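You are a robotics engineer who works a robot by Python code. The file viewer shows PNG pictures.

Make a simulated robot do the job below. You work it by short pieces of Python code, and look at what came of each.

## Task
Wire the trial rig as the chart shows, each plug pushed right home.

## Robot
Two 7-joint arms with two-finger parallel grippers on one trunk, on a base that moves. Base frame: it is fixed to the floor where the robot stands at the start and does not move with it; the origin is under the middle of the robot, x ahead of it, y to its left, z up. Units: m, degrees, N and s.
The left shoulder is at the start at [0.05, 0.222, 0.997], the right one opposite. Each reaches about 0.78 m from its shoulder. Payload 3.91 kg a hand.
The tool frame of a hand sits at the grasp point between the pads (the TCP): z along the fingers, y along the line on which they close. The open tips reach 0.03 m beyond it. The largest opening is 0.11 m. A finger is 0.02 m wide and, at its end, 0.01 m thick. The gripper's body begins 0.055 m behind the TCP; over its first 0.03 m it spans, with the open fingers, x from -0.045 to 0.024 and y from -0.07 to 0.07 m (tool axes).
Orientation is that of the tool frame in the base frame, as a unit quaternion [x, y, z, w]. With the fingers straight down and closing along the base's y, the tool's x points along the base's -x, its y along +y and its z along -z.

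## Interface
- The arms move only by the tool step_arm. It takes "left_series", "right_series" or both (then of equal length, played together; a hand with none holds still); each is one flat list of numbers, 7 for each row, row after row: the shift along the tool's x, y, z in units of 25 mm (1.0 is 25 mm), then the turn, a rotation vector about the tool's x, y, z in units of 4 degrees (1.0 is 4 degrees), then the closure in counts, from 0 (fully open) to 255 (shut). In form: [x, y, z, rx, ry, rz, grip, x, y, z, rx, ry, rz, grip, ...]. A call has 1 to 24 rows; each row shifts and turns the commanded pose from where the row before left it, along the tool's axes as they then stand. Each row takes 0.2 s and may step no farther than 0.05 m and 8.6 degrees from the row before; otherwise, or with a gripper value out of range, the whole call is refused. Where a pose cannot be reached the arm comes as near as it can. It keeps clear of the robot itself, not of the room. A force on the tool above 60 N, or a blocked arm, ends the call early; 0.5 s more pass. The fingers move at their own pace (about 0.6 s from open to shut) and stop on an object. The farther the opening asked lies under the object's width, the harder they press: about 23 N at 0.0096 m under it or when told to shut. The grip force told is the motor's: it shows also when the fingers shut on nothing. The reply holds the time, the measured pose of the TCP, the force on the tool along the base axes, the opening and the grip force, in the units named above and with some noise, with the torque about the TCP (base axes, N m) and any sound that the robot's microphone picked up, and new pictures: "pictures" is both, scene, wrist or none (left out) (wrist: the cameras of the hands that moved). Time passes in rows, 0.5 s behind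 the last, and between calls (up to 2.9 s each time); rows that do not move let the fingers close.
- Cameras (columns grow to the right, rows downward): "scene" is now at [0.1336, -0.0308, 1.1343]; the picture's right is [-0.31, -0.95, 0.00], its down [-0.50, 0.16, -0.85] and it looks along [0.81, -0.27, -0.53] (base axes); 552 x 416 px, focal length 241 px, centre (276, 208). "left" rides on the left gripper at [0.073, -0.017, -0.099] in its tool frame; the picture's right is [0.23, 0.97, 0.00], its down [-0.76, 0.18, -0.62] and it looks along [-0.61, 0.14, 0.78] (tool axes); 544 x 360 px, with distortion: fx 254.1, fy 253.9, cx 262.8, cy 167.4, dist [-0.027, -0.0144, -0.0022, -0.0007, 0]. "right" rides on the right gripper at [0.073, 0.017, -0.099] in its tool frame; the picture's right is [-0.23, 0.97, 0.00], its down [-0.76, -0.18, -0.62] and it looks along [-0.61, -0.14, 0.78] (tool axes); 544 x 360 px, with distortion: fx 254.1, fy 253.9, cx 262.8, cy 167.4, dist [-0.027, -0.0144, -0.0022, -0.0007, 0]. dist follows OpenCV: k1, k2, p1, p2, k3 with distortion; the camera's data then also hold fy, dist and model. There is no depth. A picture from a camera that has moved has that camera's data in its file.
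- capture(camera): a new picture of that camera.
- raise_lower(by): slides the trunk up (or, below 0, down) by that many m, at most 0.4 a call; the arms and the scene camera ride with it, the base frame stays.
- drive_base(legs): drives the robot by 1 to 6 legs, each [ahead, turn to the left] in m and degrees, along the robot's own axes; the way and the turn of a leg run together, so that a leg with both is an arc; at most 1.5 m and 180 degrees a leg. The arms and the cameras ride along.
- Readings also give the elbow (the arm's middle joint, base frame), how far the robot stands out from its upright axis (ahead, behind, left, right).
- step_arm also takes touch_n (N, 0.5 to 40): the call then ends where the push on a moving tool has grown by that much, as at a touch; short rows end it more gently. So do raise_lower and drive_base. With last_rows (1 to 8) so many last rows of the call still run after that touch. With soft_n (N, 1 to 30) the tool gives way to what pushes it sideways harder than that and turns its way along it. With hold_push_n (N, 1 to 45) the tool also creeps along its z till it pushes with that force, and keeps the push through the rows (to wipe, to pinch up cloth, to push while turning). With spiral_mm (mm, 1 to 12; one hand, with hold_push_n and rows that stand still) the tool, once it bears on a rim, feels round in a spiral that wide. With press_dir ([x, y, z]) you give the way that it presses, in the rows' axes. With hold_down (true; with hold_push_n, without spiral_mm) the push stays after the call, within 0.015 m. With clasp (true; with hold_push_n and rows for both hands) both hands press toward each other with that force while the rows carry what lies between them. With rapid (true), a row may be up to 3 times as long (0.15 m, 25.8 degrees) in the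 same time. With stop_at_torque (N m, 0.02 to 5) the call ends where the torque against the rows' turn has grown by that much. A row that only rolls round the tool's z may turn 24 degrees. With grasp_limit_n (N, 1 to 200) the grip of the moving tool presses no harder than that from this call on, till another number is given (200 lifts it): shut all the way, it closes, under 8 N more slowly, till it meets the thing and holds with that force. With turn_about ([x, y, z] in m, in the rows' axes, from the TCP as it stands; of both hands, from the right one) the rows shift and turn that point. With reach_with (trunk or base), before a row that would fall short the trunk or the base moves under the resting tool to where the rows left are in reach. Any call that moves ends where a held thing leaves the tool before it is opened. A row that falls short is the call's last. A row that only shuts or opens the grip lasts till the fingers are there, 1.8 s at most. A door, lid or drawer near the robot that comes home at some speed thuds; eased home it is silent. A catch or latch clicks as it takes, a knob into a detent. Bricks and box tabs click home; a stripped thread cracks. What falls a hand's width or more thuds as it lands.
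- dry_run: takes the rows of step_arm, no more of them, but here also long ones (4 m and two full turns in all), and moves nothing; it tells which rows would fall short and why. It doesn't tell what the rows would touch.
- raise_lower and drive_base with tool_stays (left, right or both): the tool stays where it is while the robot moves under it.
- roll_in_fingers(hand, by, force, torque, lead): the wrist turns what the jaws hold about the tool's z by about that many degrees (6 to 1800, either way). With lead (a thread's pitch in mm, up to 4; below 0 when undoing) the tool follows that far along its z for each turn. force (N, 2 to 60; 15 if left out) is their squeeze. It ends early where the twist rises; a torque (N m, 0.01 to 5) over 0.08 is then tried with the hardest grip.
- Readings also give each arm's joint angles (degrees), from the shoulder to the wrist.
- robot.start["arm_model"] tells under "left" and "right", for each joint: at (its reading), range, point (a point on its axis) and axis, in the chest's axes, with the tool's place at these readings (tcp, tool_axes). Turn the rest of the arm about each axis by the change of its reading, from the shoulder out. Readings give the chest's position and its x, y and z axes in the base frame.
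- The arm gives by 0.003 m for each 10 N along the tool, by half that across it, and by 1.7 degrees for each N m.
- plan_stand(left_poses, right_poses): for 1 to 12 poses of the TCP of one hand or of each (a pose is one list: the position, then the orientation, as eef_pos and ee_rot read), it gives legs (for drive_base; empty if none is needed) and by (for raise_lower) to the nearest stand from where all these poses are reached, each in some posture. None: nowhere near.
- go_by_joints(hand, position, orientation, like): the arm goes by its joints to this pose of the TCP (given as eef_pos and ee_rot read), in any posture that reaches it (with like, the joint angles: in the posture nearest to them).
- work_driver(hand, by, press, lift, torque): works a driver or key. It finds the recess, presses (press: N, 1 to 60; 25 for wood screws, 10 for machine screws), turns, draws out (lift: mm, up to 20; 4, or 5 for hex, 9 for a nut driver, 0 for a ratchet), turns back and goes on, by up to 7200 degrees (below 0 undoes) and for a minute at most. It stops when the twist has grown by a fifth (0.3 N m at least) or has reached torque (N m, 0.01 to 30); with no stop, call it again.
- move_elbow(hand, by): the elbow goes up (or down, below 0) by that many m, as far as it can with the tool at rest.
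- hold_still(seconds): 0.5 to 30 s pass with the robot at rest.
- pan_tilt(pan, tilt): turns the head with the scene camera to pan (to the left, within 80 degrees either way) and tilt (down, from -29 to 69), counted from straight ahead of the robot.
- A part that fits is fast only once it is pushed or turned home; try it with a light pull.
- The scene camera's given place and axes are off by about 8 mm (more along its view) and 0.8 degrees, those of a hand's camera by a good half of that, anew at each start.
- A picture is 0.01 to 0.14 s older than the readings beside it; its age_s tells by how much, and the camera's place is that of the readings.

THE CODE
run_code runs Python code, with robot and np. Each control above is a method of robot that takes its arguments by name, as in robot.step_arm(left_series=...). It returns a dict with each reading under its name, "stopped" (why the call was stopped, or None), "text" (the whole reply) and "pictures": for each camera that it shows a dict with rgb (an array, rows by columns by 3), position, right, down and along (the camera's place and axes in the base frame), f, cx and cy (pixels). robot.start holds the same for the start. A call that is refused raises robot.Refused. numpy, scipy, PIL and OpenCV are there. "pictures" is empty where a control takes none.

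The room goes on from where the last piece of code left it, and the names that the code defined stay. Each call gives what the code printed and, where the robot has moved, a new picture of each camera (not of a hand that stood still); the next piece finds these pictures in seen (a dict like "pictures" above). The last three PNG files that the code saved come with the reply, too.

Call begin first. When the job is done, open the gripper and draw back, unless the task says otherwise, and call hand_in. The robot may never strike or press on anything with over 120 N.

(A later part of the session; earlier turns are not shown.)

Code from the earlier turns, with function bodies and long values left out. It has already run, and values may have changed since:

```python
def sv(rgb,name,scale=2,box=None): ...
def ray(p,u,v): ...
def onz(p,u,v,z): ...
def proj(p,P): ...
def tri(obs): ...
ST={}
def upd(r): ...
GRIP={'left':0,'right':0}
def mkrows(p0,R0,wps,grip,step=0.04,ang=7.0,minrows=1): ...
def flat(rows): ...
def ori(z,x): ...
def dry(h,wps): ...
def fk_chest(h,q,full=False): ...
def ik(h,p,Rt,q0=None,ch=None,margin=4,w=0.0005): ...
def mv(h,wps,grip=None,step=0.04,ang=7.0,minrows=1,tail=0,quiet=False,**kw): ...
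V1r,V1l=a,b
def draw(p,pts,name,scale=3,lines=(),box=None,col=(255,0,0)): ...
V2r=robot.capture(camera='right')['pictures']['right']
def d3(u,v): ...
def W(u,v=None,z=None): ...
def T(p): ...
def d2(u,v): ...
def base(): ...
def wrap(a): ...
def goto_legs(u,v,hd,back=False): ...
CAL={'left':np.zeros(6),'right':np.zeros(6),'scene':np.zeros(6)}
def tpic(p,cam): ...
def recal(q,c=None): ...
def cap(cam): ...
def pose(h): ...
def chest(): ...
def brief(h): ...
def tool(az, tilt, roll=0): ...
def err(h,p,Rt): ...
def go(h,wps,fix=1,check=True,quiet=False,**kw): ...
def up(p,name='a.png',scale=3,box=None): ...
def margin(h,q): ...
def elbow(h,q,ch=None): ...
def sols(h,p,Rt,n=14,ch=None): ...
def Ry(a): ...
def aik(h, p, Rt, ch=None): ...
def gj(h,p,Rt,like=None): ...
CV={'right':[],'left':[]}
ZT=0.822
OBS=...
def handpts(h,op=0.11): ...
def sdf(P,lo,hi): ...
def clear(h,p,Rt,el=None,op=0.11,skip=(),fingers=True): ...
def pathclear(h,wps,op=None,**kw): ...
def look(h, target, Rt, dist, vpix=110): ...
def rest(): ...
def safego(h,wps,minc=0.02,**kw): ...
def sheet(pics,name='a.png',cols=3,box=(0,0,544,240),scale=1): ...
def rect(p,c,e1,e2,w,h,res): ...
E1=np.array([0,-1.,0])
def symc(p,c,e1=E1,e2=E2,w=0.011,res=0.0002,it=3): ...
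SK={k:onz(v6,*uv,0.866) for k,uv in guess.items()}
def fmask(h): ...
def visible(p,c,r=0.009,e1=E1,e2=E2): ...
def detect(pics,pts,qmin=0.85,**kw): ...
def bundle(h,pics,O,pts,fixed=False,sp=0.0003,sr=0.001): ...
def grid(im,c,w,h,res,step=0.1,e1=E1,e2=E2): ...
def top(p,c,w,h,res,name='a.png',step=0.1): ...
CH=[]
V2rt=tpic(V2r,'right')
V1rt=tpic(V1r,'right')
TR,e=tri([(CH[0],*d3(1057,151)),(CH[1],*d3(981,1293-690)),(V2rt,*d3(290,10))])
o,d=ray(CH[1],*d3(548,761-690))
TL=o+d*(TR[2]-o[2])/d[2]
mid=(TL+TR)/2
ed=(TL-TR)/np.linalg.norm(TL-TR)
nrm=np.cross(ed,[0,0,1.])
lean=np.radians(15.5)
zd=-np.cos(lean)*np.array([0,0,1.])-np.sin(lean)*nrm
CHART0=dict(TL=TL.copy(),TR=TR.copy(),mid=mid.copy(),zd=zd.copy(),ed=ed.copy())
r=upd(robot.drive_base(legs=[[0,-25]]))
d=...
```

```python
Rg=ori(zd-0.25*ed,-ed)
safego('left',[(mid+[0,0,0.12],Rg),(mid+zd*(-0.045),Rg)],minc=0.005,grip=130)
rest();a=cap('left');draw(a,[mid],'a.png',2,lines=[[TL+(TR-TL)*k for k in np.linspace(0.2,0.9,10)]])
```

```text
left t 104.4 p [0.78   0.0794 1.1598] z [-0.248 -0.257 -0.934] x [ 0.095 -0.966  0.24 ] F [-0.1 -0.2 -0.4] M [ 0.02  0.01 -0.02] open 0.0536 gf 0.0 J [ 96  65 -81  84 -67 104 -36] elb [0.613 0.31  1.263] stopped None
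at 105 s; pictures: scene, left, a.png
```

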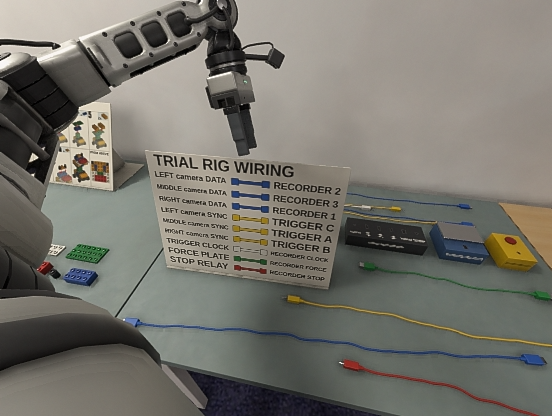

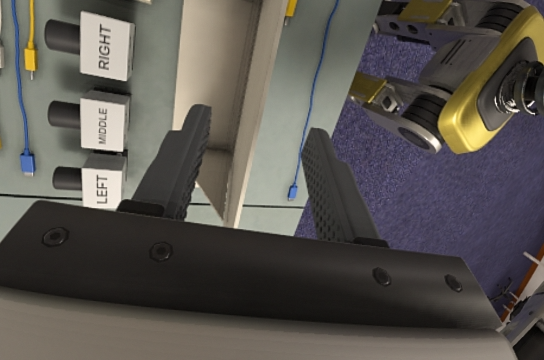

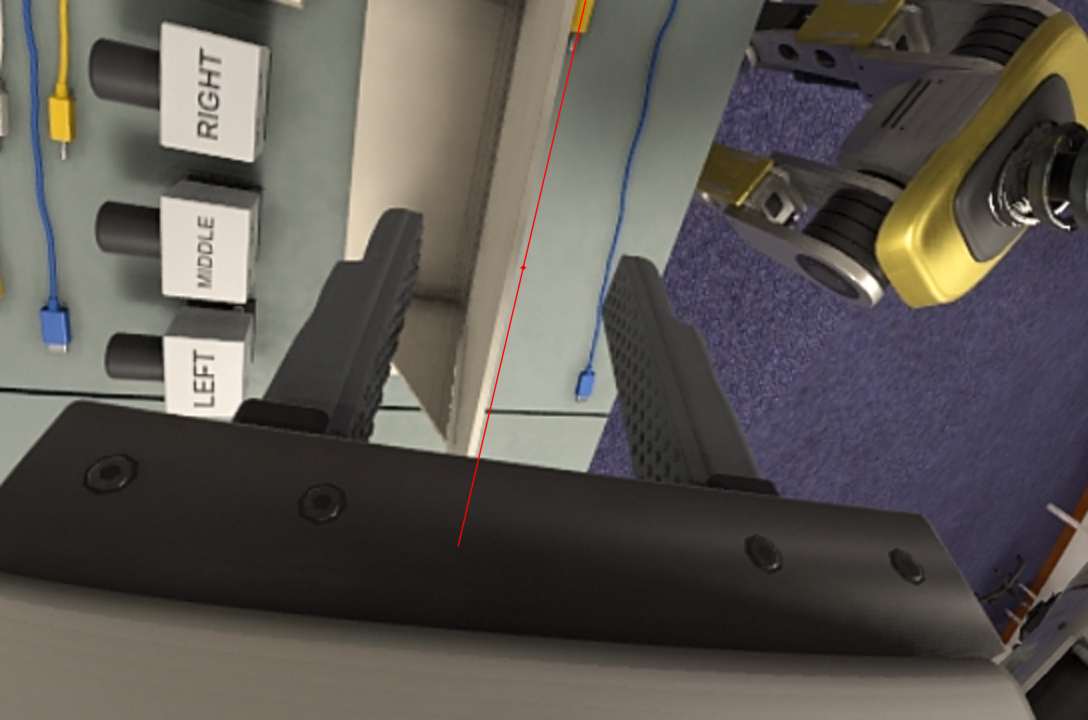

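```python
def grip(h,g,n=1,**kw):
    GRIP[h]=g
    r=upd(robot.step_arm(**{h+'_series':flat([[0]*6+[g]]*n)},**kw));return r
def rel(h,d,step=0.01,tail=0,**kw):
    p,Rt=pose(h);return mv(h,[(p+np.array(d,float),Rt)],step=step,tail=tail,**kw)
def extra(r):
    t=r['text'].split('\n');print([l for l in t if not any(l.startswith(x) for x in('t:','left_','right_','trunk tr','robot x','stands','chest','head'))])
pg=mid+zd*0.010+nrm*0.002
go('left',[(pg,Rg)],step=0.015,touch_n=5)
r=grip('left',255,3);brief('left');extra(r)
CHART0['grasp']=pose('left')
r=rel('left',[0,0,0.012],step=0.003,touch_n=6);extra(r)
rest();brief('left')
```

```text
left t 108.1 p [0.7673 0.0785 1.1085] z [-0.25  -0.25  -0.935] x [ 0.093 -0.968  0.233] F [1.3 0.  0.5] M [ 0.02  0.   -0.02] open 0.0536 gf 0.0 J [ 90  68 -82  90 -69  97 -36] elb [0.607 0.322 1.245] stopped None
left t 109.2 p [0.7672 0.0784 1.1086] z [-0.249 -0.248 -0.936] x [ 0.09  -0.968  0.233] F [-0.7 -0.2  0.1] M [-0.03 -0.04 -0.07] open 0.0029 gf 23.7 J [ 90  68 -82  90 -69  97 -36] elb [0.607 0.322 1.245] stopped None
["left joints allow a turn about the tool's z of: [130.0, -210.0]"]
left t 110.5 p [0.7677 0.0793 1.1215] z [-0.246 -0.248 -0.937] x [ 0.093 -0.968  0.232] F [ 0.4  0.2 -3.2] M [-0.05 -0.1  -0.02] open 0.0029 gf 23.0 J [ 91  68 -81  90 -69  98 -36] elb [0.606 0.319 1.249] stopped None
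["left joints allow a turn about the tool's z of: [130.0, -210.0]"]
left t 111.0 p [0.7678 0.0792 1.1217] z [-0.246 -0.248 -0.937] x [ 0.093 -0.968  0.232] F [ 0.3 -0.2 -2.6] M [-0.01 -0.1   0.  ] open 0.0029 gf 22.8 J [ 91  68 -81  90 -69  98 -36] elb [0.606 0.319 1.249] stopped None
at 111 s; pictures: scene, left
```

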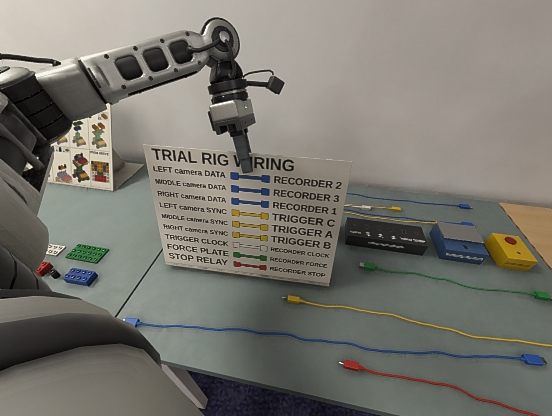

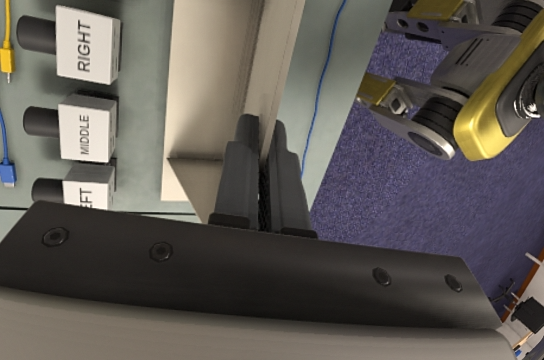

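```python
p,Rt=pose('left')
go('left',[(p+[-0.02,0,0.04],Rt),(p+[-0.08,0,0.06],Rt)],step=0.015,fix=0)
r=upd(robot.drive_base(legs=[[-0.07,0],[0,115]]));print(r['stopped'],base(),ST['t']);brief('left')
upd(robot.pan_tilt(pan=-10,tilt=45));
```

```text
left t 113.0 p [0.6873 0.0789 1.181 ] z [-0.246 -0.248 -0.937] x [ 0.093 -0.968  0.232] F [ 0.4 -0.2 -3.3] M [-0.02 -0.08  0.02] open 0.0029 gf 23.0 J [ 97  75 -75 108 -61 103 -21] elb [0.579 0.348 1.258] stopped None
None [ 0.1723 -0.0187 89.5   ] 118.7
left t 118.7 p [-0.1287  0.3408  1.1807] z [ 0.328 -0.12  -0.937] x [0.842 0.486 0.233] F [-0.2  0.3 -3. ] M [0.04 0.01 0.03] open 0.0029 gf 23.0 J [ 97  75 -75 108 -61 104 -21] elb [-0.329  0.13   1.258] stopped None
at 120 s; pictures: scene, right, left
```

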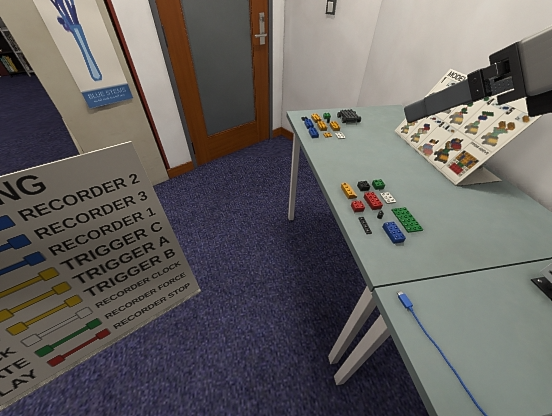

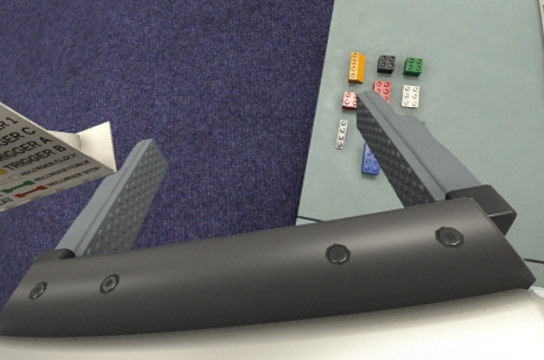

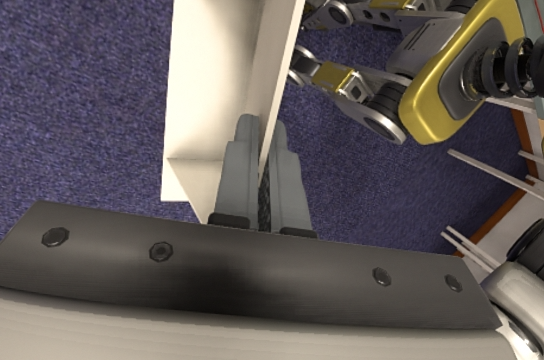

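```python
sc=cap('scene');print(onz(sc,168,185,0),onz(sc,197,165,0))
assert onz(sc,168,185,0)[1]>1.5
r=upd(robot.drive_base(legs=[[0.63,0],[0,-114.5],[0.06,0]]));print(r['stopped'],base(),ST['t']);brief('left')
upd(robot.pan_tilt(pan=25,tilt=45));
```

```text
[-0.4422  1.9033  0.    ] [-0.2045  2.1679  0.    ]
None [  0.237    0.5821 -24.9   ] 129.3
left t 129.3 p [0.6896 0.7073 1.18  ] z [-0.245 -0.249 -0.937] x [ 0.1   -0.968  0.231] F [ 0.4  0.  -3.1] M [ 0.02 -0.07 -0.02] open 0.0029 gf 23.3 J [ 97  75 -75 108 -61 103 -21] elb [0.581 0.976 1.258] stopped None
at 131 s; pictures: scene, right, left
```

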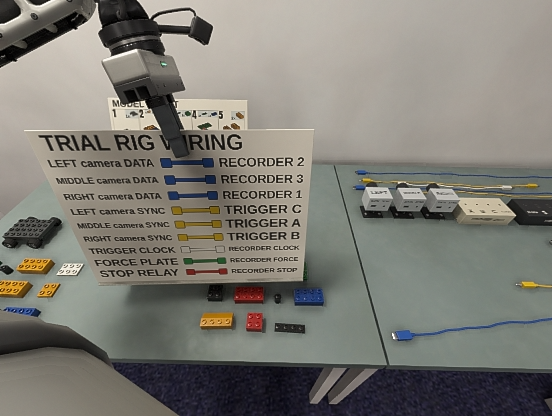

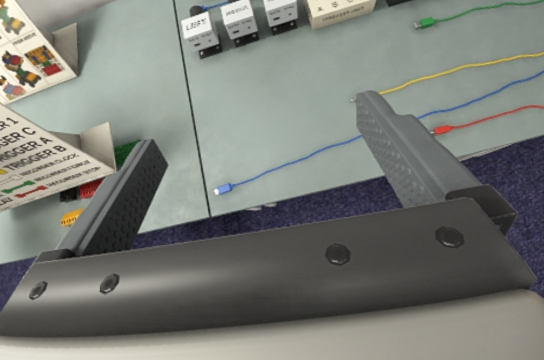

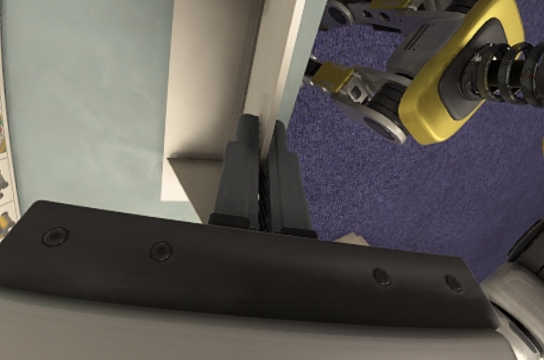

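```python
p0,R0=CHART0['grasp']
go('left',[([0.84,0.76,1.175],R0),([0.84,0.76,1.125],R0)],step=0.02,fix=0)
r=rel('left',[0,0,-0.02],step=0.002,touch_n=3);extra(r)
rest();brief('left')
```

```text
left t 133.5 p [0.8397 0.7599 1.1278] z [-0.249 -0.246 -0.937] x [ 0.087 -0.969  0.232] F [-0.5 -0.3 -3.3] M [-0.   -0.07 -0.01] open 0.0029 gf 22.7 J [ 90  61 -77  65 -75 107 -54] elb [0.625 0.919 1.247] stopped None
left t 136.3 p [0.8393 0.7608 1.1097] z [-0.248 -0.246 -0.937] x [ 0.088 -0.969  0.231] F [ 0.2  0.6 -2.2] M [-0.   -0.05  0.  ] open 0.0029 gf 23.3 J [ 88  62 -77  65 -75 105 -55] elb [0.626 0.921 1.243] stopped stopped in row 10 (left hand): the force on the tool changed by as much as was asked; the commanded pose now lies on the row's line, as far along as the tool got
["left joints allow a turn about the tool's z of: [110.0, -230.0]", "stopped in row 10 (left hand): the force on the tool changed by as much as was asked; the commanded pose now lies on the row's line, as far along as the tool got"]
left t 136.8 p [0.8394 0.7602 1.1114] z [-0.249 -0.25  -0.935] x [ 0.088 -0.968  0.236] F [-0.3 -0.7 -2.6] M [-0.01 -0.09  0.01] open 0.0029 gf 22.7 J [ 88  62 -77  66 -75 105 -54] elb [0.626 0.923 1.243] stopped None
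at 137 s; pictures: scene, left
```

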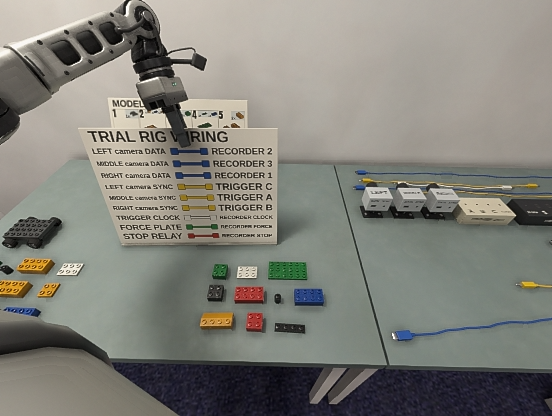

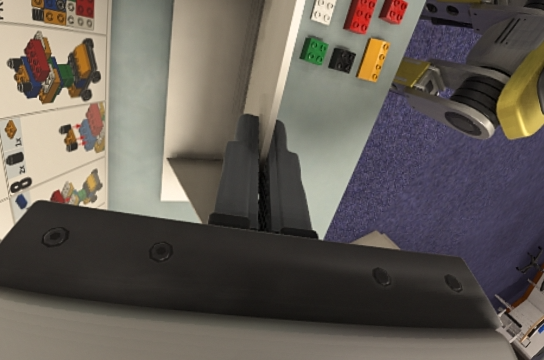

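```python
rel('left',[0,0,-0.003],step=0.001,tail=2)
CHART0['parked']=pose('left')
grip('left',130,2);brief('left')
p,Rt=pose('left')
go('left',[(p-zd*0.06,Rt)],step=0.015,fix=0)
```

```text
left t 138.6 p [0.8394 0.7594 1.1083] z [-0.246 -0.248 -0.937] x [ 0.086 -0.968  0.234] F [ 1.2 -0.5 -0.5] M [-0.02 -0.15 -0.01] open 0.0029 gf 23.5 J [ 88  62 -77  66 -75 105 -54] elb [0.626 0.923 1.242] stopped None
left t 139.6 p [0.8369 0.7605 1.1078] z [-0.245 -0.249 -0.937] x [ 0.093 -0.968  0.234] F [-0.4  0.6  0.8] M [ 0.   -0.01 -0.01] open 0.0537 gf 0.1 J [ 88  62 -77  66 -75 104 -54] elb [0.625 0.925 1.241] stopped None
left t 140.8 p [0.8536 0.7601 1.1652] z [-0.245 -0.249 -0.937] x [ 0.093 -0.968  0.234] F [-0.2 -0.1 -0.4] M [ 0.   -0.01  0.01] open 0.0537 gf 0.0 J [ 95  56 -76  56 -78 113 -56] elb [0.638 0.894 1.265] stopped None
at 141 s; pictures: scene, left
```

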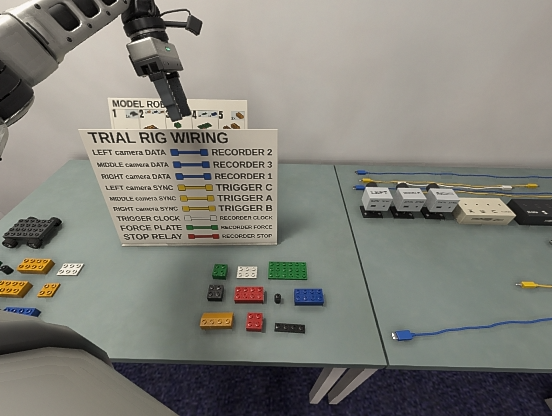

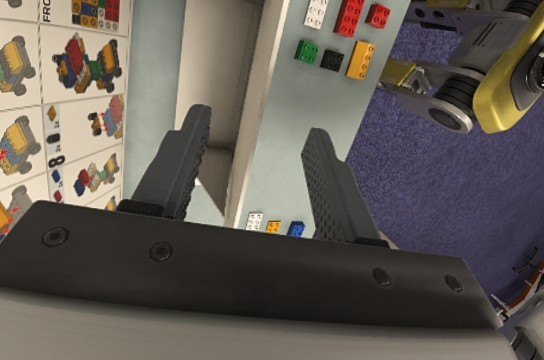

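```python
OBS['chart']=([0.75,0.55,ZT],[0.89,0.975,1.125]);OBS['chart2']=([0.93,0.63,ZT],[1.13,1.08,1.12]);OBS['bricks']=([0.52,0.45,ZT],[0.71,0.75,0.86])
p,Rt=pose('left')
safego('left',[([0.80,0.76,1.20],ori([0,-0.4,-0.9],[0.3,-0.9,0.3])),([0.74,0.66,1.25],tool(-25,50))],minc=0.01,grip=0,fix=0)
r=upd(robot.drive_base(legs=goto_legs(0.245,0.08,0)));print(r['stopped'],base(),ST['t']);brief('left');brief('right')
upd(robot.pan_tilt(pan=0,tilt=45));
```

```text
Traceback (most recent call last):
  File "code35", line 4, in <module>
    safego('left',[([0.80,0.76,1.20],ori([0,-0.4,-0.9],[0.3,-0.9,0.3])),([0.74,0.66,1.25],tool(-25,50))],minc=0.01,grip=0,fix=0)
    ~~~~~~^^^^^^^^^^^^^^^^^^^^^^^^^^^^^^^^^^^^^^^^^^^^^^^^^^^^^^^^^^^^^^^^^^^^^^^^^^^^^^^^^^^^^^^^^^^^^^^^^^^^^^^^^^^^^^^^^^^^^^
  File "code22", line 52, in safego
    if c[0]<minc: raise RuntimeError('clearance %s'%(c,))
                  ^^^^^^^^^^^^^^^^^^^^^^^^^^^^^^^^^^^^^^^
RuntimeError: clearance (np.float64(0.005), 'chart')
at 141 s; pictures: none, as the robot has not moved
```

```python
print(clear('left',*pose('left'),op=0.054))
safego('left',[([0.83,0.76,1.215],ori([0,-0.5,-0.9],[0.3,-0.9,0.3])),([0.74,0.66,1.25],tool(-25,50))],minc=0.01,fix=0)
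grip('left',0)
r=upd(robot.drive_base(legs=goto_legs(0.245,0.08,0)));print(r['stopped'],base(),ST['t']);brief('left');brief('right')
upd(robot.pan_tilt(pan=0,tilt=45));
```

```text
(np.float64(0.0001), 'chart')
Traceback (most recent call last):
  File "code36", line 3, in <module>
    safego('left',[([0.83,0.76,1.215],ori([0,-0.5,-0.9],[0.3,-0.9,0.3])),([0.74,0.66,1.25],tool(-25,50))],minc=0.01,fix=0)
    ~~~~~~^^^^^^^^^^^^^^^^^^^^^^^^^^^^^^^^^^^^^^^^^^^^^^^^^^^^^^^^^^^^^^^^^^^^^^^^^^^^^^^^^^^^^^^^^^^^^^^^^^^^^^^^^^^^^^^^
  File "code22", line 52, in safego
    if c[0]<minc: raise RuntimeError('clearance %s'%(c,))
                  ^^^^^^^^^^^^^^^^^^^^^^^^^^^^^^^^^^^^^^^
RuntimeError: clearance (np.float64(0.0068), 'chart')
at 141 s; pictures: none, as the robot has not moved
```

```python
def safego(h,wps,minc=0.02,skip=(),**kw):
    c0=clear(h,*pose(h),el=T(ST[h+'_elbow']),op=ST[h+'_opening'],skip=skip)
    c=pathclear(h,wps,skip=skip)
    if c[0]<min(minc,c0[0]-0.001): raise RuntimeError('clearance %s start %s'%(c,c0))
    return go(h,wps,**kw)
safego('left',[([0.83,0.76,1.215],ori([0,-0.5,-0.9],[0.3,-0.9,0.3])),([0.74,0.66,1.25],tool(-25,50))],minc=0.01,fix=0)
grip('left',0)
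r=upd(robot.drive_base(legs=goto_legs(0.245,0.08,0)));print(r['stopped'],base(),ST['t']);brief('left');brief('right')
upd(robot.pan_tilt(pan=0,tilt=45));
```

```text
left t 143.8 p [0.7418 0.6601 1.2479] z [ 0.695 -0.323 -0.643] x [ 0.582 -0.272  0.766] F [-0.   0.1  0.9] M [-0.01 -0.01  0.01] open 0.0537 gf 0.1 J [  96   77  -65  133 -109   83   55] elb [0.571 0.985 1.262] stopped None
stopped in leg 2: the robot was blocked (the scanner: something stands in the base's way); the commanded pose is now the measured one [  0.2359   0.4696 -90.2   ] 153.0
left t 153.0 p [0.5218 0.0408 1.2497] z [-0.013 -0.762 -0.647] x [-0.01  -0.647  0.762] F [-0.6 -0.4 -0.5] M [ 0.03 -0.01  0.02] open 0.1098 gf 0.0 J [  96   77  -65  133 -108   83   54] elb [0.745 0.335 1.258] stopped stopped in leg 2: the robot was blocked (the scanner: something stands in the base's way); the commanded pose is now the measured one
right t 153.0 p [-0.0597  0.0822  1.2506] z [ 0.265 -0.717 -0.644] x [ 0.222 -0.605  0.765] F [-0.6 -0.7  0.3] M [0.02 0.   0.01] open 0.11 gf 0.0 J [100  93 -68 134 -87  68  25] elb [-0.282  0.413  1.25 ] stopped stopped in leg 2: the robot was blocked (the scanner: something stands in the base's way); the commanded pose is now the measured one
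at 154 s; pictures: scene, right, left
```

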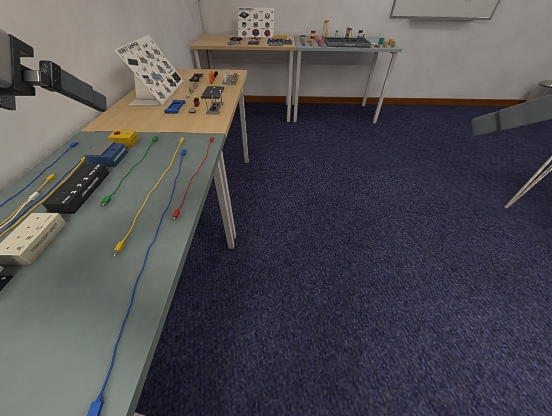

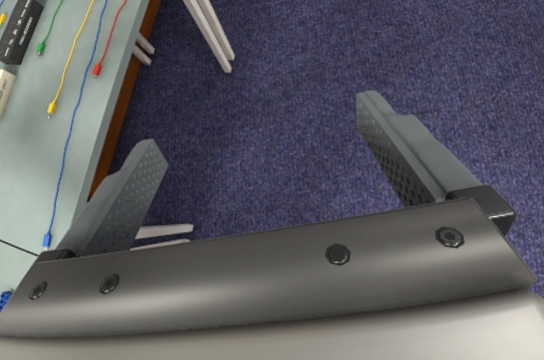

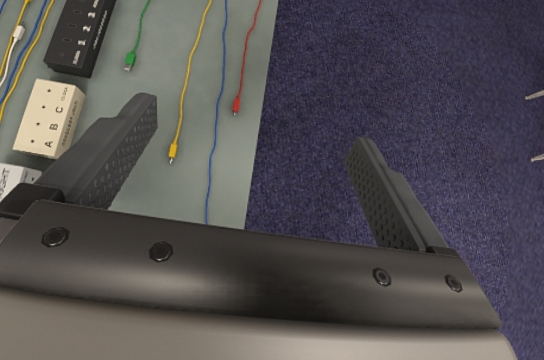

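```python
r=upd(robot.drive_base(legs=[[-0.10,0],[0,-28],[0.18,0],[0,28],[0.2,0]]));print(r['stopped'],base(),ST['t'])
if not r['stopped']:
    r=upd(robot.drive_base(legs=goto_legs(0.245,0.05,0)));print(r['stopped'],base(),ST['t'])
brief('left');brief('right')
```

```text
None [  0.1469   0.2122 -91.3   ] 160.8
None [ 0.2494  0.0485 -0.2   ] 166.7
left t 166.7 p [0.67   0.3345 1.2495] z [ 0.765 -0.014 -0.644] x [ 0.644 -0.01   0.765] F [ 0.  -0.4  0.9] M [ 0.    0.   -0.02] open 0.1098 gf 0.1 J [  95   77  -64  133 -109   83   54] elb [0.379 0.555 1.259] stopped None
right t 166.7 p [ 0.625  -0.2482  1.2499] z [ 0.719  0.262 -0.644] x [0.606 0.219 0.765] F [-0.6  0.4  1.1] M [0.02 0.01 0.04] open 0.11 gf 0.0 J [100  93 -67 134 -87  68  25] elb [ 0.293 -0.472  1.251] stopped None
at 167 s; pictures: scene, right, left
```

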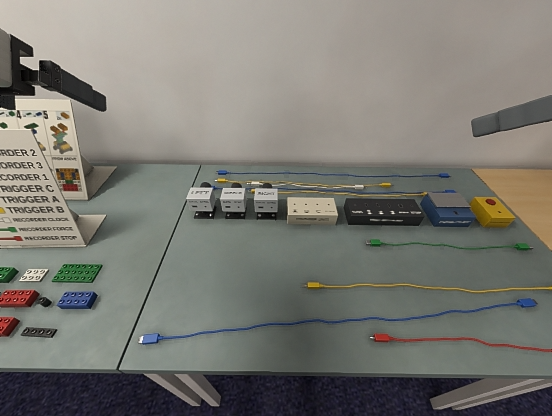

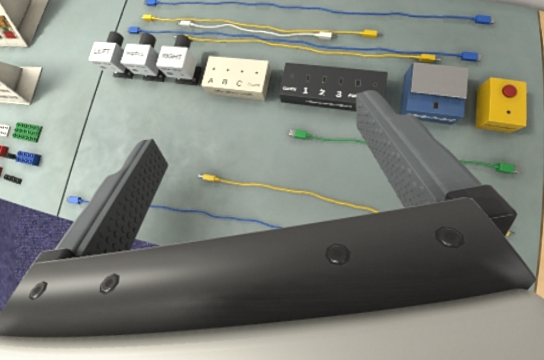

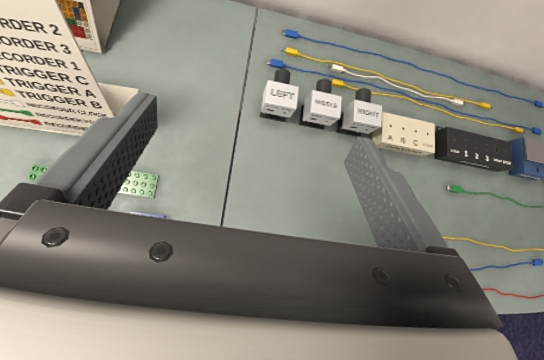

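```python
a=cap('right');O=detect([a],SK)
print([(o[1],(o[2]-proj(a,SK[o[1]])[0]).round(1).tolist()) for o in O])
safego('right',[([0.58,-0.40,1.2],tool(-10,45))],fix=0,quiet=True)
r=upd(robot.raise_lower(by=-0.10));print(r['stopped'],ST['chest position'],ST['stands out'])
views=[([0.89,-0.05,0.862],-20,45,0,0.30),([0.89,-0.07,0.862],-30,45,0,0.22),([0.89,-0.07,0.862],-60,40,0,0.24),([0.89,-0.12,0.862],-75,50,0,0.24),([0.89,-0.05,0.862],-20,30,0,0.22),([0.89,-0.05,0.862],-20,45,50,0.25),([0.89,-0.05,0.862],-20,45,-40,0.26),([0.89,-0.05,0.862],-10,65,0,0.24),([0.89,-0.04,0.862],10,50,0,0.24)]
for tg,az,tl,ro,ds in views:
    Rt=tool(az,tl,ro);p=look('left',tg,Rt,ds,90)
    try:
        safego('left',[(p,Rt)],fix=0,quiet=True);rest();CV['left'].append(cap('left'))
    except RuntimeError as ex: print(az,tl,ro,ex)
sheet(CV['left']);brief('left')
```

```text
[('r1', [-0.2, 0.2]), ('r3', [-0.1, -0.1]), ('rF', [-0.1, 0.0]), ('tA', [-0.2, 0.1]), ('tB', [-0.1, -0.1]), ('tC', [-0.1, -0.1]), ('tCLK', [0.0, -0.1]), ('fp', [0.1, -0.0]), ('sr', [0.3, -0.1])]
None [0.2454, 0.0214, 1.144] [0.455, 0.293, 0.574, 0.563]
left t 192.5 p [ 0.8064 -0.0532  0.9525] z [ 0.753  0.136 -0.643] x [0.633 0.113 0.766] F [0.7 0.3 0. ] M [-0.01 -0.   -0.01] open 0.1098 gf 0.0 J [  89  -12 -104   65 -136   80   98] elb [0.58  0.189 1.138] stopped None
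at 192 s; pictures: scene, right, left, a.png
```

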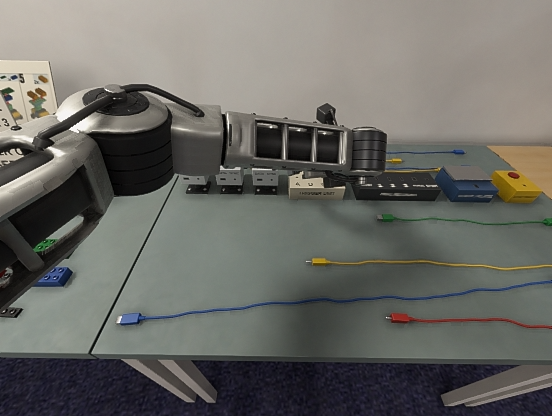

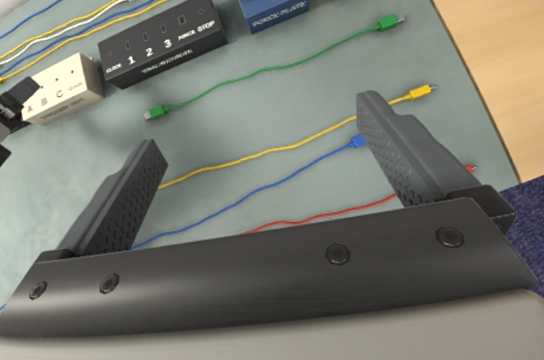

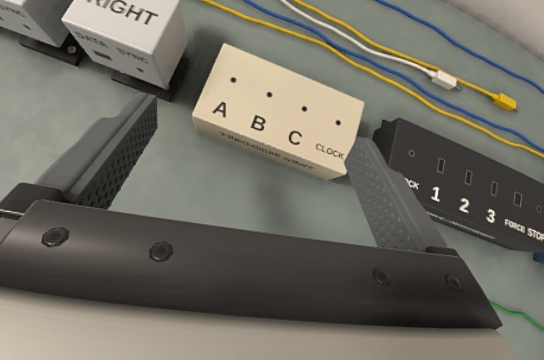

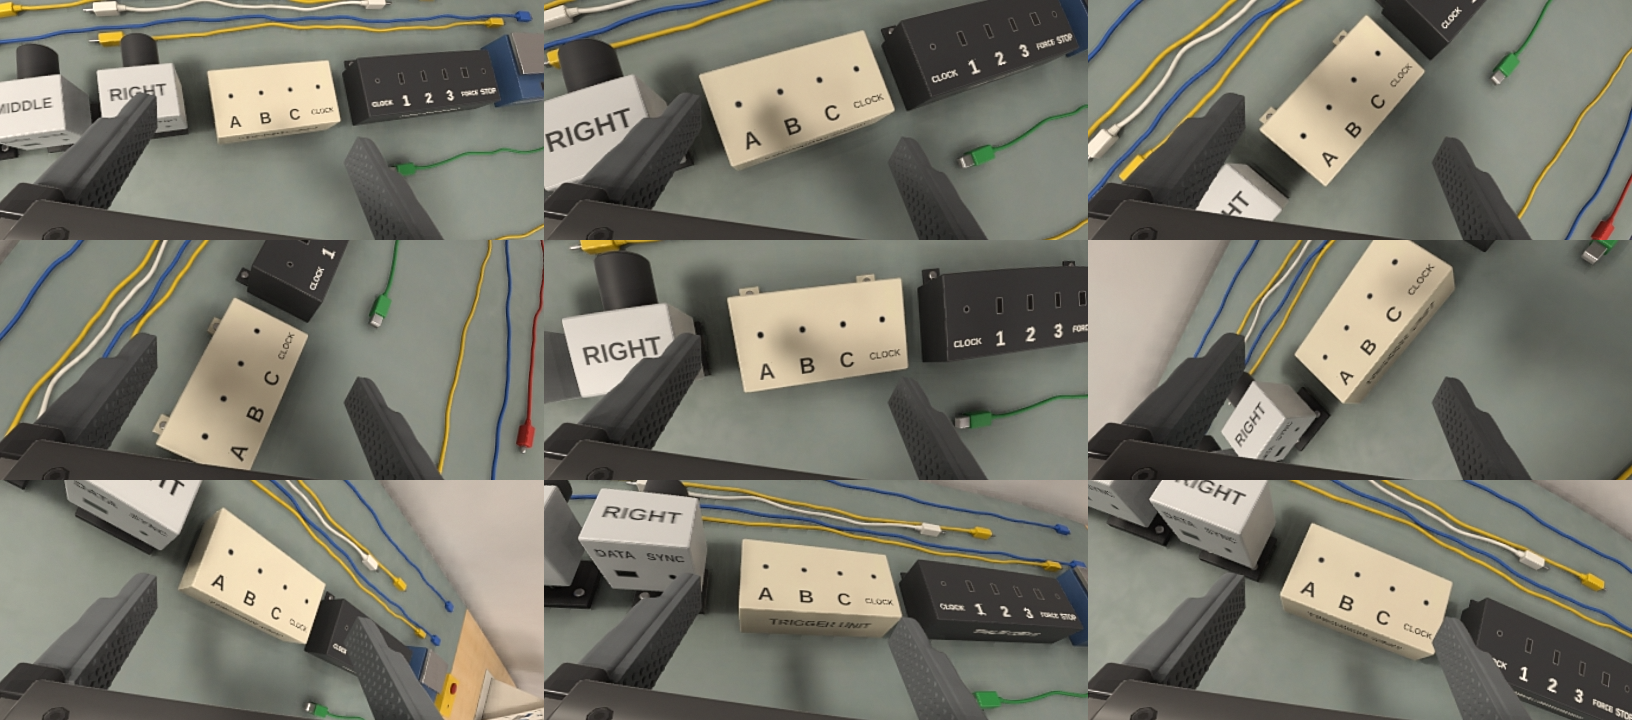

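```python
O=detect(CV['left'],SK)
c_,X=bundle('left',CV['left'],O,SK)
for k in X:print(k,X[k],(X[k]-SK[k])*1000,sum(o[1]==k for o in O))
CAL['left']=c_.copy()
for p in CV['left']:recal(p)
n0=len(CV['left'])
views=[([0.865,0.09,0.875],0,80,0,0.2,70),([0.865,0.18,0.875],0,85,0,0.2,60),([0.865,0.27,0.875],0,85,0,0.2,60),([0.865,0.2,0.875],-35,80,0,0.22,70),([0.865,0.15,0.875],-20,70,0,0.27,70),([0.865,0.2,0.875],20,80,0,0.23,70)]
for tg,az,tl,ro,ds,vp in views:
    Rt=tool(az,tl,ro);p=look('left',tg,Rt,ds,vp)
    try:
        safego('left',[(p,Rt)],fix=0,quiet=True);rest();CV['left'].append(cap('left'))
    except RuntimeError as ex: print(az,tl,ro,p,ex)
sheet(CV['left'][n0:]);brief('left')
```

```text
cal [-0.0086  0.0003  0.004   0.0037 -0.0021  0.0021] sd [0.0034 0.0035 0.004  0.0009 0.0009 0.0016] rms 0.5606291469667649 57
per-view [0.0016 0.0021 0.0005 0.0006 0.0007 0.0005]
r1 [ 0.8893 -0.2315  0.8647] [0.2045 0.3177 1.9042] 4
r2 [ 0.889  -0.2652  0.8648] [0.2225 0.4977 2.2269] 4
r3 [ 0.8885 -0.2988  0.865 ] [0.1854 0.7988 2.5065] 3
rCLK [ 0.8897 -0.1975  0.8647] [0.1548 0.4365 1.9097] 5
rF [ 0.8881 -0.3328  0.8649] [0.1953 0.7822 2.5645] 4
rS [ 0.8878 -0.3662  0.8651] [0.3405 1.3101 2.8921] 2
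tA [ 0.8918 -0.0169  0.8644] [-0.0675  0.0477  1.3732] 9
tB [ 0.8914 -0.0509  0.8643] [-0.1108 -0.5466  2.1431] 9
tC [ 0.8911 -0.0849  0.8643] [-0.049  -0.4154  2.0121] 9
tCLK [ 0.8907 -0.1188  0.8645] [-0.1818 -0.5855  2.4789] 8
0 80 0 [0.7727 0.0863 0.8779] clearance (np.float64(0.0172), 'table') start (np.float64(0.0613), 'trig')
0 85 0 [0.7703 0.1749 0.8638] clearance (np.float64(-0.0066), 'table') start (np.float64(0.0613), 'trig')
0 85 0 [0.7703 0.2649 0.8638] clearance (np.float64(-0.0066), 'table') start (np.float64(0.0613), 'trig')
DRY: left hand would fall short: row 2, 3, 4 (row 2: joint 3, 5 at its end (1 is at the shoulder); short by 0.016 m and 3.0 degrees; another posture of the arm reaches the last pose; with reach_with the robot looks for a place from which the rows are in reach)
-35 80 0 [0.7736 0.2612 0.8871] not in reach
DRY: left hand would fall short: row 3 (row 3: joint 3, 5 at its end (1 is at the shoulder); short by 0.091 m and 12.0 degrees; another posture of the arm reaches the last pose; with reach_with the robot looks for a place from which the rows are in reach)
-20 70 0 [0.7284 0.2008 0.9364] not in reach
left t 194.6 p [0.7539 0.1603 0.892 ] z [ 0.924  0.341 -0.175] x [0.163 0.063 0.985] F [-0.4  0.4  0. ] M [ 0.01 -0.01  0.02] open 0.1098 gf 0.1 J [  91    9 -135  103 -164  103  140] elb [0.588 0.302 1.126] stopped None
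at 195 s; pictures: scene, left, a.png
```

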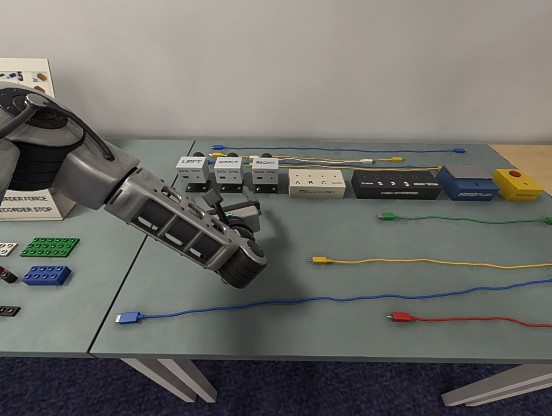

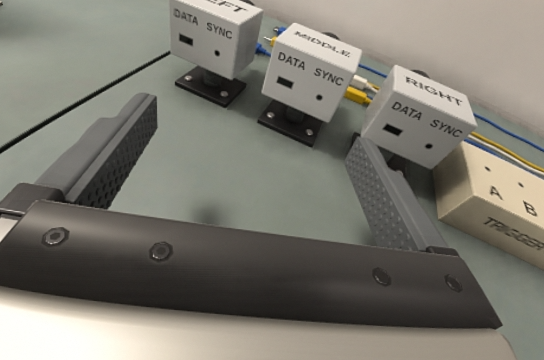

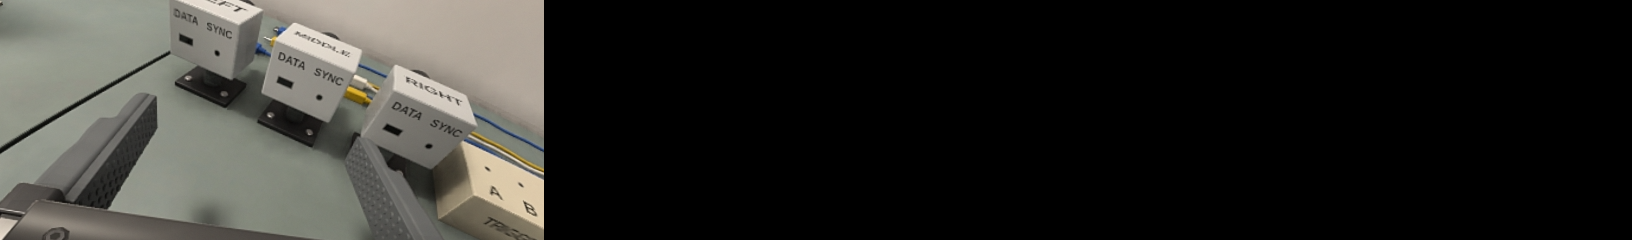

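```python
def best(h,p,Rt,br=None,ch=None,show=False,elmin=0.96):
    Q,el,m,d=aik(h,p,Rt,ch)
    ok=(Q[:,0]>0)&(el[:,2]>elmin) if len(Q) else np.zeros(0,bool)
    if br is not None and len(Q): ok&=Q[:,5]*br>0
    if not ok.any(): return None
    i=np.argmax(m*ok)
    if show: print(Q[i].round(),el[i].round(3),m[i].round(),round(d,3))
    return Q[i],el[i],m[i],d
safego('left',[([0.76,0.16,1.06],tool(10,65))],fix=0)
q=best('left',[0.76,0.18,1.06],tool(0,70),-1,show=True)[0]
gj('left',[0.76,0.18,1.06],tool(0,70),q)
views=[([0.865,0.09,0.87],0,75,0,0.21,80),([0.865,0.18,0.87],0,75,0,0.21,80),([0.865,0.27,0.87],0,75,0,0.21,80),([0.865,0.2,0.87],-35,80,0,0.24,80),([0.865,0.1,0.87],-30,75,0,0.22,80),([0.865,0.15,0.87],-10,75,0,0.28,80),([0.865,0.24,0.87],20,75,0,0.23,80)]
for tg,az,tl,ro,ds,vp in views:
    Rt=tool(az,tl,ro);p=look('left',tg,Rt,ds,vp)
    try:
        safego('left',[(p,Rt)],fix=0,quiet=True);rest();CV['left'].append(cap('left'))
    except RuntimeError as ex: print(az,tl,ro,p,ex)
sheet(CV['left'][n0:]);brief('left')
```

```text
left t 196.0 p [0.7611 0.1569 1.0596] z [ 0.894  0.151 -0.421] x [0.415 0.071 0.907] F [0.9 0.3 0.4] M [-0.02 -0.    0.  ] open 0.1098 gf 0.1 J [ 118   26 -120  120 -141   82  115] elb [0.54  0.386 1.262] stopped None
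[  46.   29.  -44.  126.    2.  -89. -129.] [0.496 0.403 0.963] 18.0 0.302
left t 201.3 p [0.7601 0.1794 1.0591] z [ 0.939  0.001 -0.343] x [0.343 0.003 0.939] F [-0.7  0.4 -1.2] M [-0.02 -0.09  0.  ] open 0.1098 gf 0.1 J [ 93  44 -95 126  20 -82 -89] elb [0.522 0.465 1.142] stopped None
left t 214.0 p [0.761  0.2014 0.9035] z [ 0.91   0.325 -0.256] x [0.24  0.089 0.967] F [0.6 0.8 0.5] M [-0.03 -0.03 -0.01] open 0.1098 gf 0.1 J [  71   31 -107  108   -6  -98  -67] elb [0.544 0.402 1.055] stopped None
at 214 s; pictures: scene, left, a.png
```

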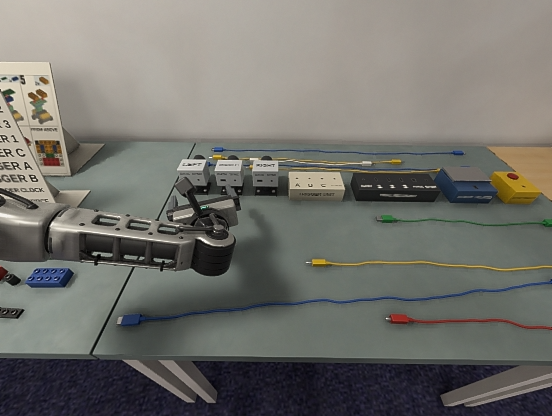

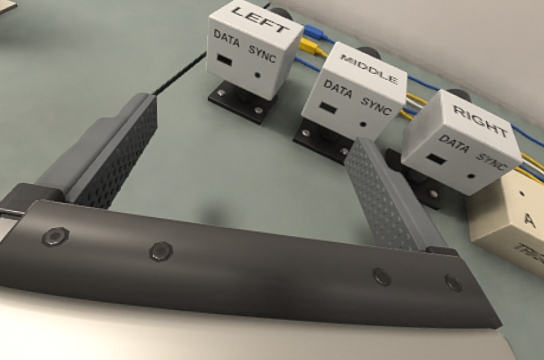

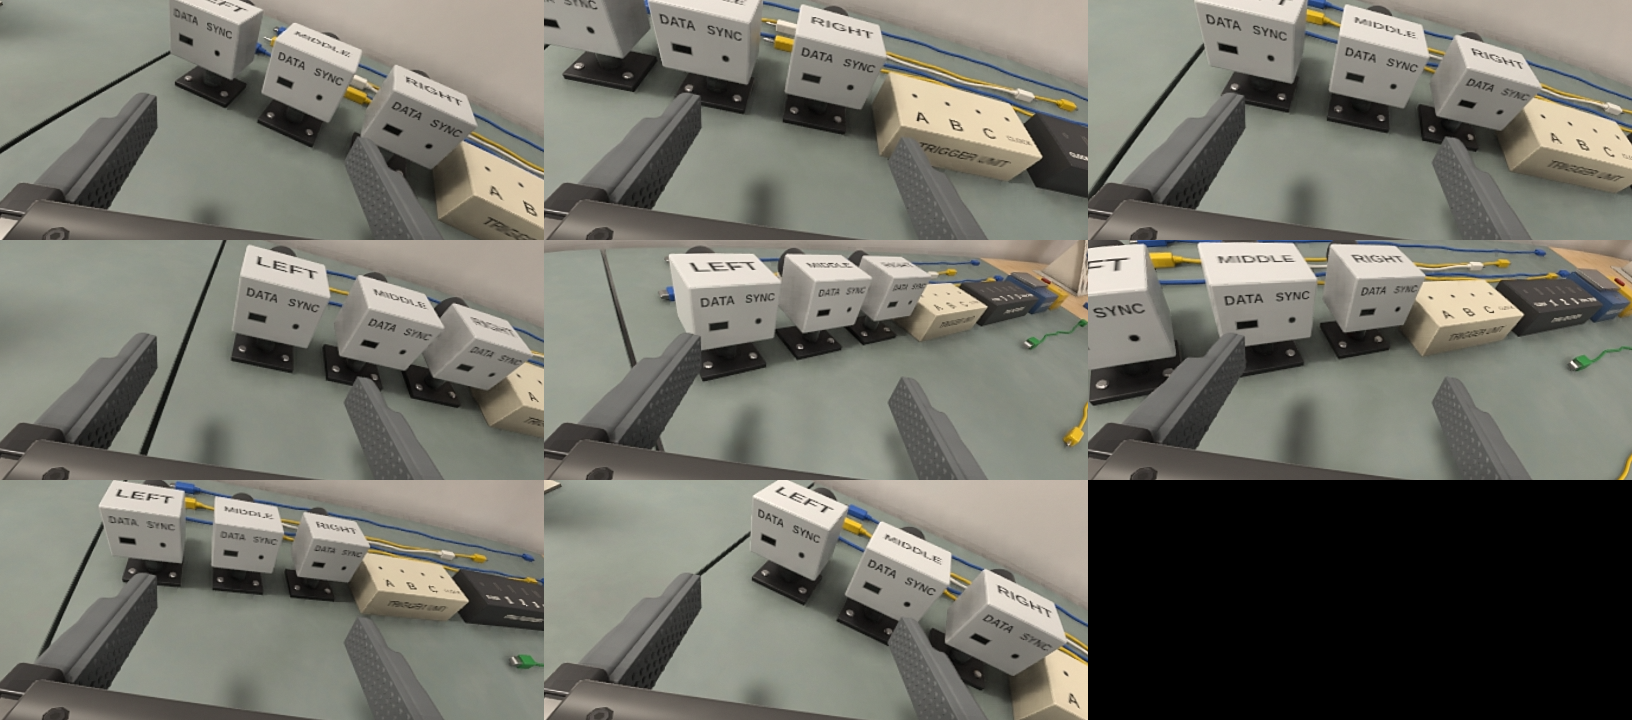

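```python
A_=CV['left'][n0];B_=CV['left'][n0+6];C_=CV['left'][n0+4]
g={'LD':((186,40),(127,61),(174,86)),'LS':((217,53),(162,65),(214,80)),'MD':((285,83),(231,73),(283,73)),'MS':((319,97),(261,77),(307,70)),'RD':((393,130),(318,85),(352,65)),'RS':((429,146),(343,88),(369,63))}
CS={}
for k,(a_,b_,c3) in g.items():
    CS[k],e=tri([(A_,*a_),(B_,*b_),(C_,*c3)]);print(k,CS[k],np.round(e,4))
EV=np.array([0,0,-1.])
def detect2(pics):
    O=detect(pics,{k:v for k,v in SK.items() if k not in CS})
    for i,p in enumerate(pics):
        for k,c in CS.items():
            d=c-p['position'];d/=np.linalg.norm(d)
            if d[0]>0.45 and visible(p,c,0.008,E1,EV):
                c2,q=symc(p,c,E1,EV,w=0.0105)
                if q>0.85 and np.linalg.norm(c2-c)<0.006:O.append((i,k,proj(p,c2)[0],q))
    return O
SK.update(CS)
O=detect2(CV['left'])
c_,X=bundle('left',CV['left'],O,SK)
for k in X:print(k,X[k],(X[k]-SK[k])*1000,sum(o[1]==k for o in O))
```

```text
LD [0.8685 0.2725 0.8739] [0.0009 0.0013 0.0005]
LS [0.8672 0.2411 0.8749] [0.0011 0.0016 0.0007]
MD [0.8623 0.176  0.8771] [0.0012 0.0016 0.0006]
MS [0.8625 0.1459 0.877 ] [0.001  0.0011 0.0006]
RD [0.8585 0.0839 0.8787] [0.0014 0.0016 0.0007]
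RS [0.8579 0.0544 0.8791] [0.0014 0.0016 0.0009]
cal [-0.0074  0.0013  0.0054  0.0031 -0.0021  0.0029] sd [0.0016 0.0014 0.0016 0.0004 0.0005 0.0006] rms 0.5854678278980795 120
per-view [0.0023 0.0019 0.0012 0.0007 0.0015 0.0006]
LD [0.8677 0.2725 0.8748] [-0.7903  0.0128  0.8921] 6
LS [0.8671 0.2414 0.8749] [-0.0793  0.3256  0.0378] 8
MD [0.8661 0.1773 0.8752] [ 3.8567  1.3184 -1.9834] 7
MS [0.8656 0.1464 0.8753] [ 3.1071  0.4646 -1.7187] 7
RD [0.8648 0.0824 0.8755] [ 6.2751 -1.4312 -3.2874] 7
RS [0.8644 0.0515 0.8755] [ 6.4692 -2.957  -3.653 ] 7
r1 [ 0.8894 -0.2316  0.8641] [0.2764 0.24   1.3547] 4
r2 [ 0.889  -0.2653  0.8643] [0.2624 0.359  1.6793] 4
r3 [ 0.8885 -0.299   0.8644] [0.1945 0.569  1.9508] 3
rCLK [ 0.8898 -0.1975  0.8642] [0.2453 0.3925 1.348 ] 8
rF [ 0.888  -0.333   0.8644] [0.1676 0.5288 2.0318] 4
rS [ 0.8878 -0.3666  0.8646] [0.2945 0.9248 2.336 ] 2
tA [ 0.8921 -0.0168  0.8638] [0.2095 0.0796 0.8044] 15
tB [ 0.8917 -0.0509  0.8638] [ 0.1191 -0.4849  1.6443] 13
tC [ 0.8913 -0.0848  0.8639] [ 0.1338 -0.3246  1.5556] 13
tCLK [ 0.8908 -0.1188  0.864 ] [-0.0039 -0.5684  1.9495] 12
at 214 s; pictures: none, as the robot has not moved
```

```python
CAL['left']=c_.copy();SKL=dict(SK);SKL.update(X);SKR={k:v for k,v in SK.items() if k not in CS}
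for p in CV['left']:recal(p)
PV=[]
safego('left',[([0.74,0.2,1.0],tool(-10,55))],fix=0,quiet=True)
for tg,az,tl,ds in (([0.645,-0.04,0.828],-45,45,0.19),([0.645,-0.04,0.828],-75,65,0.20)):
    Rt=tool(az,tl);p=look('left',tg,Rt,ds,90)
    try:
        safego('left',[(p+[0,0,0.05],Rt),(p,Rt)],fix=0,minc=0.015);rest();PV.append(cap('left'))
    except RuntimeError as ex: print(az,tl,p,ex)
if PV: sheet(PV,cols=2,box=(190,40,350,140),scale=5)
```

```text
left t 217.8 p [0.6064 0.0002 0.8807] z [ 0.504 -0.496 -0.707] x [ 0.501 -0.499  0.707] F [-0.3 -0.2 -0.6] M [0.01 0.01 0.03] open 0.1098 gf 0.1 J [  79   22 -110  124   22  -60 -101] elb [0.568 0.365 1.09 ] stopped None
left t 220.3 p [0.6218 0.0342 0.8625] z [ 0.231 -0.875 -0.426] x [ 0.11  -0.411  0.905] F [-0.5 -0.8  0.5] M [ 0.   -0.02 -0.02] open 0.1098 gf 0.1 J [  71   42 -110  113    2   -4 -118] elb [0.515 0.458 1.067] stopped None
at 221 s; pictures: scene, left, a.png
```

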